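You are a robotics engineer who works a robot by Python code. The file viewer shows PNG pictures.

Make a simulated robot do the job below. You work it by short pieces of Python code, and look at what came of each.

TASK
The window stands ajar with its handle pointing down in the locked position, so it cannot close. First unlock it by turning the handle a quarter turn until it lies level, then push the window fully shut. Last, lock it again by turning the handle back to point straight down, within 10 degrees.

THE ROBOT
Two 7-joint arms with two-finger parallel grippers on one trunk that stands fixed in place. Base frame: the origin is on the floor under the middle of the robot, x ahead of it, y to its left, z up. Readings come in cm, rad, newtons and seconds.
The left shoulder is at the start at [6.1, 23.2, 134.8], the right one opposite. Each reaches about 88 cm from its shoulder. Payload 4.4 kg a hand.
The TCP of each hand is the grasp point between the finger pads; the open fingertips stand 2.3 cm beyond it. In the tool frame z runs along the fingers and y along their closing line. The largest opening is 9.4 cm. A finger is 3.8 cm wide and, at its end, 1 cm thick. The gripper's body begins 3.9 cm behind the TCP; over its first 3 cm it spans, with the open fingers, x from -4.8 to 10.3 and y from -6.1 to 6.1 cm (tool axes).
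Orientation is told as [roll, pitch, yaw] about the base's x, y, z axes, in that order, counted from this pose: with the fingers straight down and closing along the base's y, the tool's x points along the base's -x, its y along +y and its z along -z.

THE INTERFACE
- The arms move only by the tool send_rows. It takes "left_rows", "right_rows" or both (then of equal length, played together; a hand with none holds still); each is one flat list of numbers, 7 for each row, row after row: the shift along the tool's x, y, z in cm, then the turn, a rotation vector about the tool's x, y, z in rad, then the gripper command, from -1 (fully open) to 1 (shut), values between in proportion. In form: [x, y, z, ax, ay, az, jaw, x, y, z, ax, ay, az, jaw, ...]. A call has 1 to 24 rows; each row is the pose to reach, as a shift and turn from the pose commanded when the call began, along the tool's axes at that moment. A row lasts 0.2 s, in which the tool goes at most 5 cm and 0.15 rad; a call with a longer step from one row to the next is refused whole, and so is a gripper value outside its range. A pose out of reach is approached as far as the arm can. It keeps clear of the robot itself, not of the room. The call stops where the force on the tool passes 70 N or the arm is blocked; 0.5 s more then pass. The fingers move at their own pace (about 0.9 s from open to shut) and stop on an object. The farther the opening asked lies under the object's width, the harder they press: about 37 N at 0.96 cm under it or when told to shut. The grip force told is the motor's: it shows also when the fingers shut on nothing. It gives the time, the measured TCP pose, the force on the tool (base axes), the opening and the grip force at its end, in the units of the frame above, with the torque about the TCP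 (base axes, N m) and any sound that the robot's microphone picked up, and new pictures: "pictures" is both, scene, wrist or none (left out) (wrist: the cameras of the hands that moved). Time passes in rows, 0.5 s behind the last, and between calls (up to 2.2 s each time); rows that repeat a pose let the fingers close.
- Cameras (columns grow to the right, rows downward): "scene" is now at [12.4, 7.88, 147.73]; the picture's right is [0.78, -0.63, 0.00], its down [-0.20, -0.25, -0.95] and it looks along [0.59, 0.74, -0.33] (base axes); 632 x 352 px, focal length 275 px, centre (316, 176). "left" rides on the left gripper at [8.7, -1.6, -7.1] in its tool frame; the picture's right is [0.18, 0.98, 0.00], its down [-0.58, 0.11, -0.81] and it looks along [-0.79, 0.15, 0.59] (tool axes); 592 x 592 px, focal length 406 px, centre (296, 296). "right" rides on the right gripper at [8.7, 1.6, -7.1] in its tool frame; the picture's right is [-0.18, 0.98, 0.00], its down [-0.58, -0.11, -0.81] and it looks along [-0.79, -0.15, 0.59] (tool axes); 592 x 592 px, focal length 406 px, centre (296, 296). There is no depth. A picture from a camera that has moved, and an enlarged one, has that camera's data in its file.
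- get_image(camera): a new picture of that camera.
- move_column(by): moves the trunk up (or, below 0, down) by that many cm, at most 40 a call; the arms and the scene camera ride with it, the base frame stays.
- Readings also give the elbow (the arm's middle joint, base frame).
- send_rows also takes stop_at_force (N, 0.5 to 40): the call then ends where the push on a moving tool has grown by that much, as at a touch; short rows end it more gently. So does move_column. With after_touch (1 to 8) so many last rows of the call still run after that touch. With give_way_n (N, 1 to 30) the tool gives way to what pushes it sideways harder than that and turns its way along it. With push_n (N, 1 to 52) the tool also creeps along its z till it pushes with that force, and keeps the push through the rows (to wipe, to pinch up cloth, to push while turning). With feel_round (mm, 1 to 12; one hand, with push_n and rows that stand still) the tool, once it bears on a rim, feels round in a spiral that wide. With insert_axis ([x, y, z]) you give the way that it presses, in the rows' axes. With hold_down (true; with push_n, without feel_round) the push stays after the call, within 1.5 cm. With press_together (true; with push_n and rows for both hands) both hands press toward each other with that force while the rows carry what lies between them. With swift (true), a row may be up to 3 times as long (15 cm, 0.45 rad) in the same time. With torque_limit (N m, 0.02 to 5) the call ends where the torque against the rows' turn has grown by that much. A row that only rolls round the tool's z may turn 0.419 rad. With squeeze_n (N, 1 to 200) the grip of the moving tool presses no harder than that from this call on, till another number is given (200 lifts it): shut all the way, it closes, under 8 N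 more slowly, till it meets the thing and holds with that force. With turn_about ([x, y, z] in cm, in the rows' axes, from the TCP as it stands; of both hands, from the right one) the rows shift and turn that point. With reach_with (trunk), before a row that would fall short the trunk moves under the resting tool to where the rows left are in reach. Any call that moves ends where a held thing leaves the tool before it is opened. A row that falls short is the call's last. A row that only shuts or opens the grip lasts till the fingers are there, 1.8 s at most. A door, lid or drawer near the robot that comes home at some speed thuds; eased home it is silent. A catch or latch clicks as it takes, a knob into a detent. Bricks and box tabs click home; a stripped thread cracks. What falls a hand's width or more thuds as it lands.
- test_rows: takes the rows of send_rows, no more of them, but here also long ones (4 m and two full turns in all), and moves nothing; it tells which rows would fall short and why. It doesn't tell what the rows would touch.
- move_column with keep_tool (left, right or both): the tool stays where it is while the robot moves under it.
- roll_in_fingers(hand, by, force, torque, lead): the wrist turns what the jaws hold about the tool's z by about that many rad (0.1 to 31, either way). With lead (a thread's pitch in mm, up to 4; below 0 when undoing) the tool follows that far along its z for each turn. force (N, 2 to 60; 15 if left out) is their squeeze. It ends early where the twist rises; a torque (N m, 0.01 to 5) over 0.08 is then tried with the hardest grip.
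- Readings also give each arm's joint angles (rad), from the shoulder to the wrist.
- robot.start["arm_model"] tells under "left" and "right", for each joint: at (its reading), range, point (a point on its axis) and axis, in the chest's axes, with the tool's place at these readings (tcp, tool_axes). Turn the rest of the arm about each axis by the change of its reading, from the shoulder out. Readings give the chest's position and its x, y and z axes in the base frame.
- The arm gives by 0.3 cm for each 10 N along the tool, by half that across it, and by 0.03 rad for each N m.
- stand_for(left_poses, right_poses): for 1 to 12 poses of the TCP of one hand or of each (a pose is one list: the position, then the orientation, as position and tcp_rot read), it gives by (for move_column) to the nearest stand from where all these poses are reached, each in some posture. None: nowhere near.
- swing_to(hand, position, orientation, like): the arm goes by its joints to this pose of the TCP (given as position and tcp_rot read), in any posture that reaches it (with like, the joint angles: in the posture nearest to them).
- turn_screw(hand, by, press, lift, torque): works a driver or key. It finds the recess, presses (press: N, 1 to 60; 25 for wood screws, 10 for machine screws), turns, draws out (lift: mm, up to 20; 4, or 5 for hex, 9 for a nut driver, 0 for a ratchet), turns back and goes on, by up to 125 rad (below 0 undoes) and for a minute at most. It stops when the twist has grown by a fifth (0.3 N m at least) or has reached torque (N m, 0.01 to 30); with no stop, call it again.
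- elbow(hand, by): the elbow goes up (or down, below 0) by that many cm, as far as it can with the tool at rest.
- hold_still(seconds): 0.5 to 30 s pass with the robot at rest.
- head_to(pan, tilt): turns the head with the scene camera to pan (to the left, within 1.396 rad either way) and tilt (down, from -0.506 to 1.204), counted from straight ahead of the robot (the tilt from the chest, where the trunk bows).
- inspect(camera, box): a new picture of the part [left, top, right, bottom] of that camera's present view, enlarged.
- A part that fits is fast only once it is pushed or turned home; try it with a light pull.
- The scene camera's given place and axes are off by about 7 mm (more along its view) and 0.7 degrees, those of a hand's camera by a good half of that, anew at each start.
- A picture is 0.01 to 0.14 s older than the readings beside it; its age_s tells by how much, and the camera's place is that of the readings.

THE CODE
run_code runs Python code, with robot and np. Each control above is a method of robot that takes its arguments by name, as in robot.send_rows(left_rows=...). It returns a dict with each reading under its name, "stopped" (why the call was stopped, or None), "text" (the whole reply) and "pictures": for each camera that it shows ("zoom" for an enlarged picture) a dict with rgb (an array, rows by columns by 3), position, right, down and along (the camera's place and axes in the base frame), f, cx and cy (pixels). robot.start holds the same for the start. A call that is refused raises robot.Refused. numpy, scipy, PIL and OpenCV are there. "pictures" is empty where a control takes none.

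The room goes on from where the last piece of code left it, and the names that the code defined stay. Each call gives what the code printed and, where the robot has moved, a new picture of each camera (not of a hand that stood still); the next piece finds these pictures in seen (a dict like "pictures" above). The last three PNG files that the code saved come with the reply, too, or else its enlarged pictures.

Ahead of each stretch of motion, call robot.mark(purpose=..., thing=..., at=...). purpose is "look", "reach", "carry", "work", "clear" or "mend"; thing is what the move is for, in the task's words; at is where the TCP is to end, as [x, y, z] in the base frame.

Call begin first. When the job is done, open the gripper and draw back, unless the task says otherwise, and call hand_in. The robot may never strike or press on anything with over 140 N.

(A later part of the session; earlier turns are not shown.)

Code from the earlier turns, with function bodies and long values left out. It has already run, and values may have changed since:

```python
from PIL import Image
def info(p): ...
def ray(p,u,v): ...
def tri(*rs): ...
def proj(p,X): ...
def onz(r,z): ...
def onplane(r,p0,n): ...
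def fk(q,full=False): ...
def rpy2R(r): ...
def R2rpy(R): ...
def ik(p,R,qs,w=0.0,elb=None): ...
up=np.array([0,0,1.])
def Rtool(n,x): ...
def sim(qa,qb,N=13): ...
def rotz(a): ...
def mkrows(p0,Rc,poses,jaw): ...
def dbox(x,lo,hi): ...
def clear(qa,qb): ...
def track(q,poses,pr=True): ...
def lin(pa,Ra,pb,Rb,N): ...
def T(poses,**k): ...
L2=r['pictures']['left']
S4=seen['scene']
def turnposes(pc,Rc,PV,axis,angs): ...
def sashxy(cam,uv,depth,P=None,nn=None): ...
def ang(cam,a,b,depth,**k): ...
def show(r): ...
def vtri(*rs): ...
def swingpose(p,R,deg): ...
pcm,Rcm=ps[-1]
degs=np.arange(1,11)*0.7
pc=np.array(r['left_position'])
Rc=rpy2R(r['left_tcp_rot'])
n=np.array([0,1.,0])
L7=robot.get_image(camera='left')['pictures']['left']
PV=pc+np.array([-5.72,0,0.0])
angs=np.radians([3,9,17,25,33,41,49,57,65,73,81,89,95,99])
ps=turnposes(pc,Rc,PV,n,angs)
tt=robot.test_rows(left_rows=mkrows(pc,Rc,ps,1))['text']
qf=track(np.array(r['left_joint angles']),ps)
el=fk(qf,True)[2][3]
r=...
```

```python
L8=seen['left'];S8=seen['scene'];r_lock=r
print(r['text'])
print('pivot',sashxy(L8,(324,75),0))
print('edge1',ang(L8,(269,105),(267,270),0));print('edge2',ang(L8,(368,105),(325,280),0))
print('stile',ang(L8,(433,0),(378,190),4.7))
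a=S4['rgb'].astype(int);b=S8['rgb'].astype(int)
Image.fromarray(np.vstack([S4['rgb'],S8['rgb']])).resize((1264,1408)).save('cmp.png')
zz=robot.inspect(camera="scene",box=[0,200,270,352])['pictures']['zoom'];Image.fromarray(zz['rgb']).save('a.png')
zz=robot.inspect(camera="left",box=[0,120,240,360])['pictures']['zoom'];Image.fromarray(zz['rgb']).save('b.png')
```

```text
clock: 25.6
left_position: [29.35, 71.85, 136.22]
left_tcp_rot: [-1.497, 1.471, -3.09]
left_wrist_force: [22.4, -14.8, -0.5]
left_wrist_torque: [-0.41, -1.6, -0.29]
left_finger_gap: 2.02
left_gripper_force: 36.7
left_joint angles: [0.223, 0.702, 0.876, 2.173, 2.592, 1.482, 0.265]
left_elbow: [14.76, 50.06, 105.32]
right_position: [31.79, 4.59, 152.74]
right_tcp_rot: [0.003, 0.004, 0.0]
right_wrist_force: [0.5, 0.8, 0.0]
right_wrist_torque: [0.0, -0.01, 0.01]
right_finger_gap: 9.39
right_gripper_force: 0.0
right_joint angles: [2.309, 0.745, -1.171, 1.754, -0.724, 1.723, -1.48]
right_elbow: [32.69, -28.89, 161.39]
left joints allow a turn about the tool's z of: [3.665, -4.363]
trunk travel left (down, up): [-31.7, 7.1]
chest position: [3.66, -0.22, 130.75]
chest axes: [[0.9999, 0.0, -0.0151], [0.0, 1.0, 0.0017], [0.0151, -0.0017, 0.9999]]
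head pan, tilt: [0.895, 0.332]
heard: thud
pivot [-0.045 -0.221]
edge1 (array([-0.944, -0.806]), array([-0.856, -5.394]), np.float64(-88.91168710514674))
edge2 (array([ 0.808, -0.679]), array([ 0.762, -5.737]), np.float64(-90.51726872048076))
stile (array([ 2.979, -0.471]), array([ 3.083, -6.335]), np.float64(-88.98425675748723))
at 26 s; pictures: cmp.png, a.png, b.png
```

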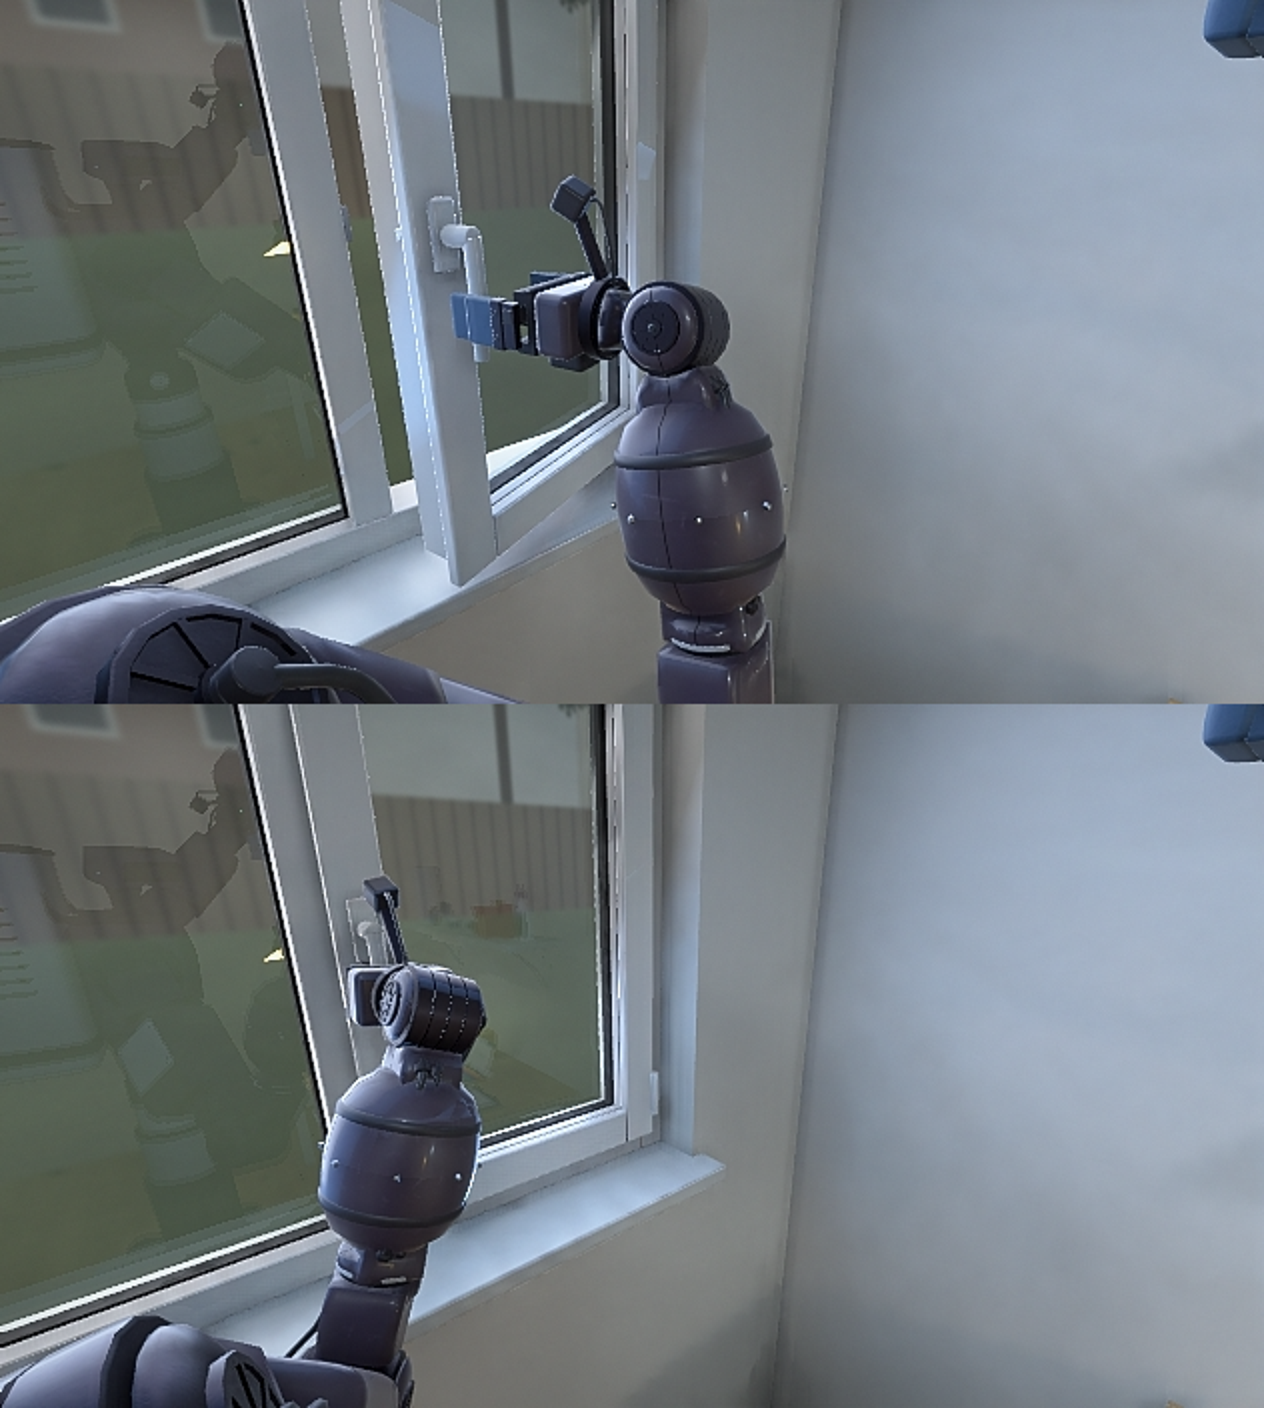

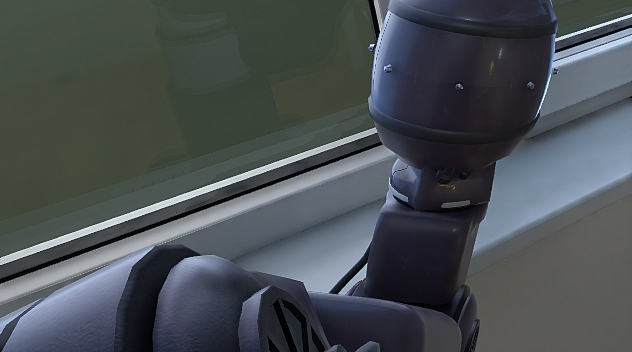

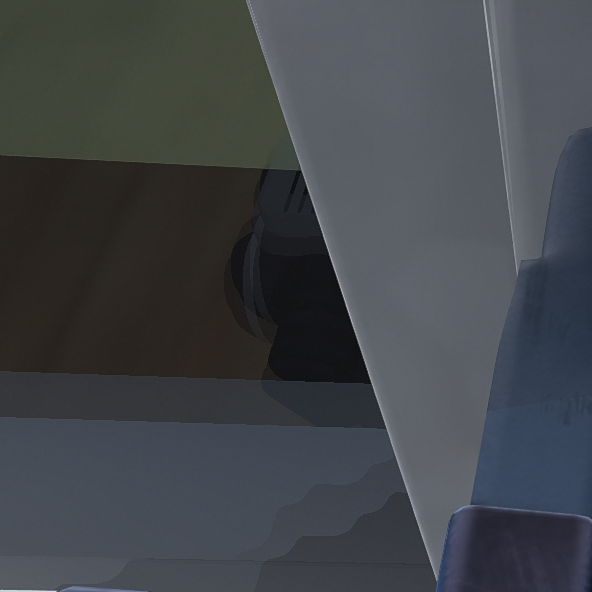

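```python
pcm,Rcm=ps[-1]
ps=[(p-n*d,R) for (p,R),d in zip(turnposes(pcm,Rcm,PV,-n,np.radians([3.5,7,9])),(0.4,0.85,1.2))]
robot.mark(purpose="work",thing="window handle",at=[29.4,71.7,136.1])
r=robot.send_rows(left_rows=mkrows(pcm,Rcm,ps,1),pictures="both");show(r)
```

```text
clock: 26.7
left_position: [29.41, 71.74, 136.23]
left_tcp_rot: [0.404, 1.569, -1.177]
left_wrist_force: [10.1, 4.9, 4.5]
left_wrist_torque: [-0.2, -0.03, -0.18]
left_finger_gap: 1.69
left_gripper_force: 36.8
left_joint angles: [0.264, 0.668, 0.876, 2.176, 2.548, 1.461, 0.332]
left_elbow: [16.34, 49.04, 104.69]
left joints allow a turn about the tool's z of: [3.84, -4.189]
F tool [ 4.501 10.053  4.995] T tool [-0.18  -0.2   -0.032]
at 27 s; pictures: scene, left
```

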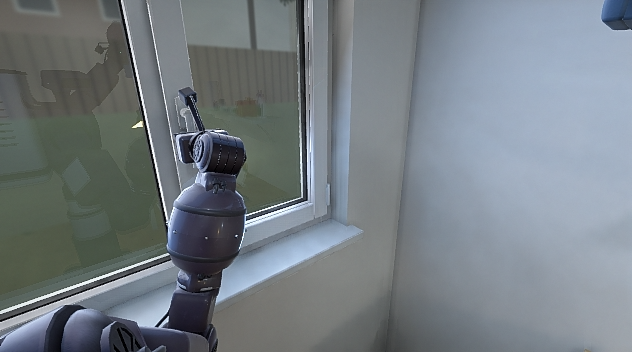

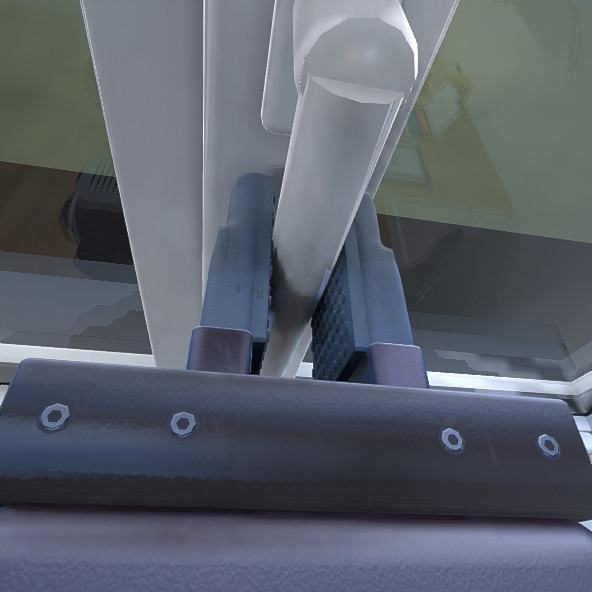

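```python
pc=np.array(r['left_position']);Rc=rpy2R(r['left_tcp_rot'])
offs=[[0,0,0],[0.1,-1.5,0],[0.4,-4.5,0],[1.8,-8,0],[4,-11,0],[6,-13,0],[7,-14,0]]
ps=[(pc+np.array(o),Rc) for o in offs]
rows=mkrows(pc,Rc,ps,[-0.1,-0.6,-1,-1,-1,-1,-1])
tt=robot.test_rows(left_rows=rows)['text'];print(tt);track(np.array(r['left_joint angles']),ps)
if tt.startswith('every'):
    robot.mark(purpose="clear",thing="window handle",at=ps[-1][0].tolist())
    r=robot.send_rows(left_rows=rows,pictures="both");show(r)
    zF=robot.inspect(camera="scene",box=[100,85,280,185])['pictures']['zoom']
    zF2=robot.inspect(camera="scene",box=[160,225,268,285])['pictures']['zoom']
```

```text
every row is in reach
3 [0.28 0.64 0.8  2.28 2.48 1.55 0.31] 0.0 [ 17.  48. 104.]
6 [0.4  0.58 0.52 2.32 2.23 1.7  0.31] 0.0 [ 22.  45. 104.]
clock: 30.3
left_position: [36.19, 57.49, 136.17]
left_tcp_rot: [0.377, 1.568, -1.193]
left_wrist_force: [-0.1, -0.6, 0.1]
left_wrist_torque: [0.0, 0.01, 0.0]
left_finger_gap: 9.34
left_gripper_force: 0.1
left_joint angles: [0.428, 0.56, 0.471, 2.314, 2.173, 1.714, 0.311]
left_elbow: [23.34, 44.08, 104.15]
left joints allow a turn about the tool's z of: [3.491, -2.618]
F tool [ 0.099 -0.1   -0.6  ] T tool [0.   0.   0.01]
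at 30 s; pictures: scene, left, 083_zoom.png, 084_zoom.png
```

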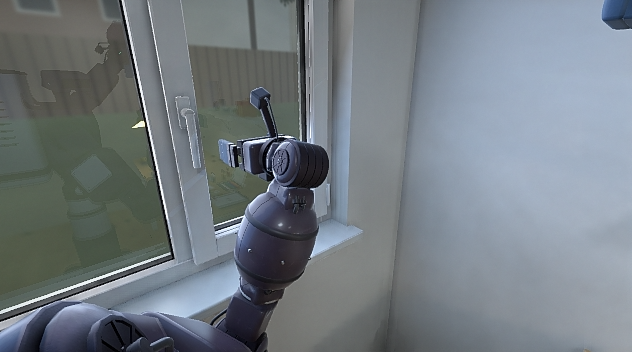

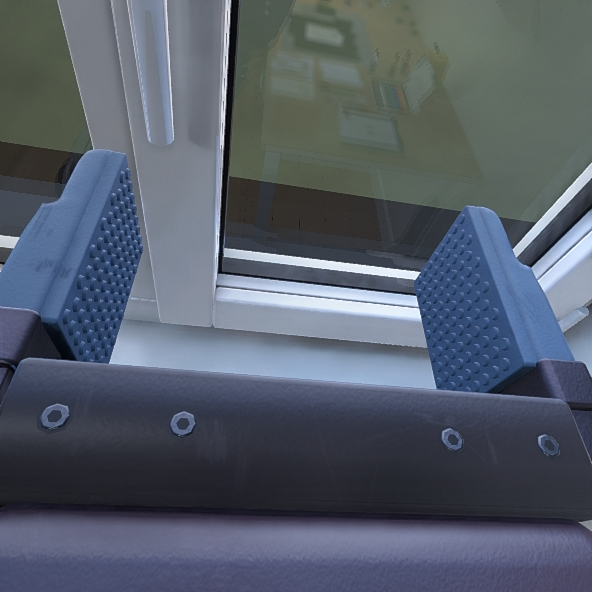

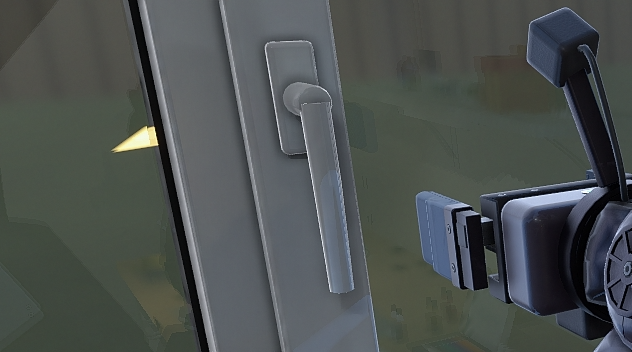

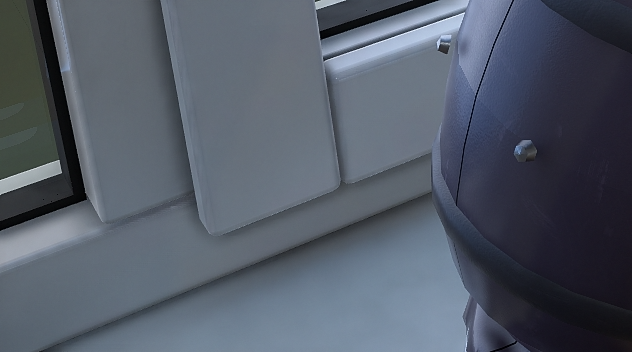

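```python
print('lever',ang(zF,(316,104),(342,292),0)[2],'stile',ang(zF,(329,0),(379,351),4.7)[2])
print('lever, hand cam',ang(seen['left'],(148,0),(161,138),0)[2])
from PIL import ImageDraw
ims=[]
for cam in (L2,S4):
    im=Image.fromarray(cam['rgb']).copy();d=ImageDraw.Draw(im)
    for e in ([35,39,111],[32,40,109],[28,43,106],[23,46,105],[17,49,105],[14.8,50,105]):
        x,y=proj(cam,np.array(e)-8*up);d.ellipse([x-3,y-3,x+3,y+3],fill='red');print(e,round(x),round(y))
    ims.append(im)
ims[0].crop((0,0,300,380)).resize((750,950)).save('path.png')
```

```text
lever -90.45326250575766 stile -89.71370910903651
lever, hand cam -89.67026037605095
[35, 39, 111] 7 274
[32, 40, 109] 6 248
[28, 43, 106] 18 210
[23, 46, 105] 27 169
[17, 49, 105] 33 120
[14.8, 50, 105] 35 101
[35, 39, 111] 306 337
[32, 40, 109] 290 350
[28, 43, 106] 264 363
[23, 46, 105] 232 371
[17, 49, 105] 193 379
[14.8, 50, 105] 179 382
at 30 s; pictures: path.png
```

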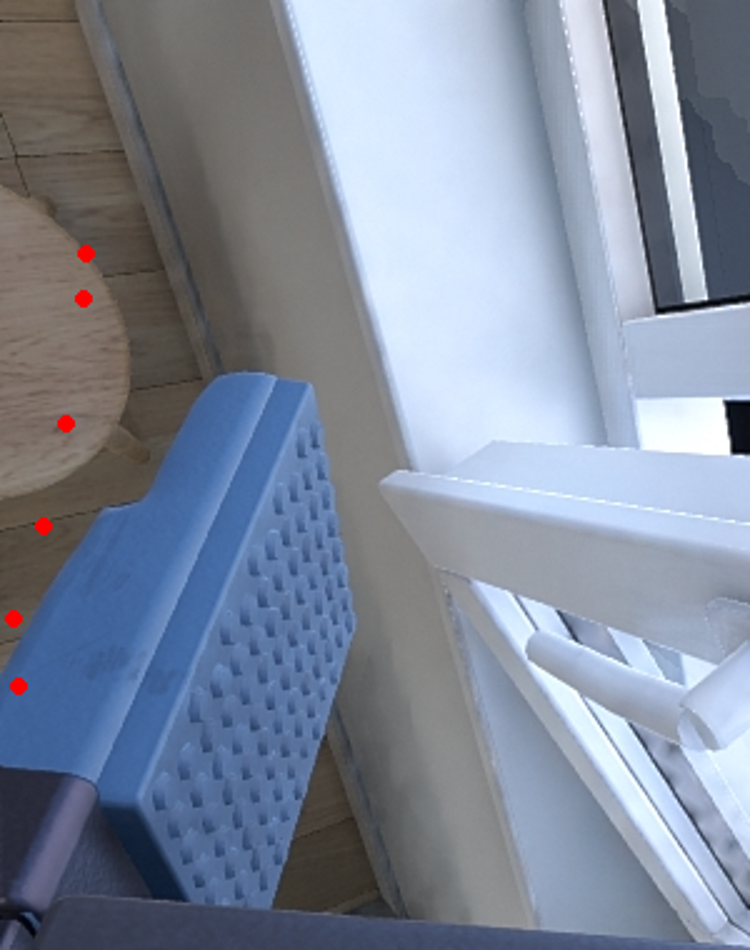

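Request:
hand_in()

```text
Handed in.
```

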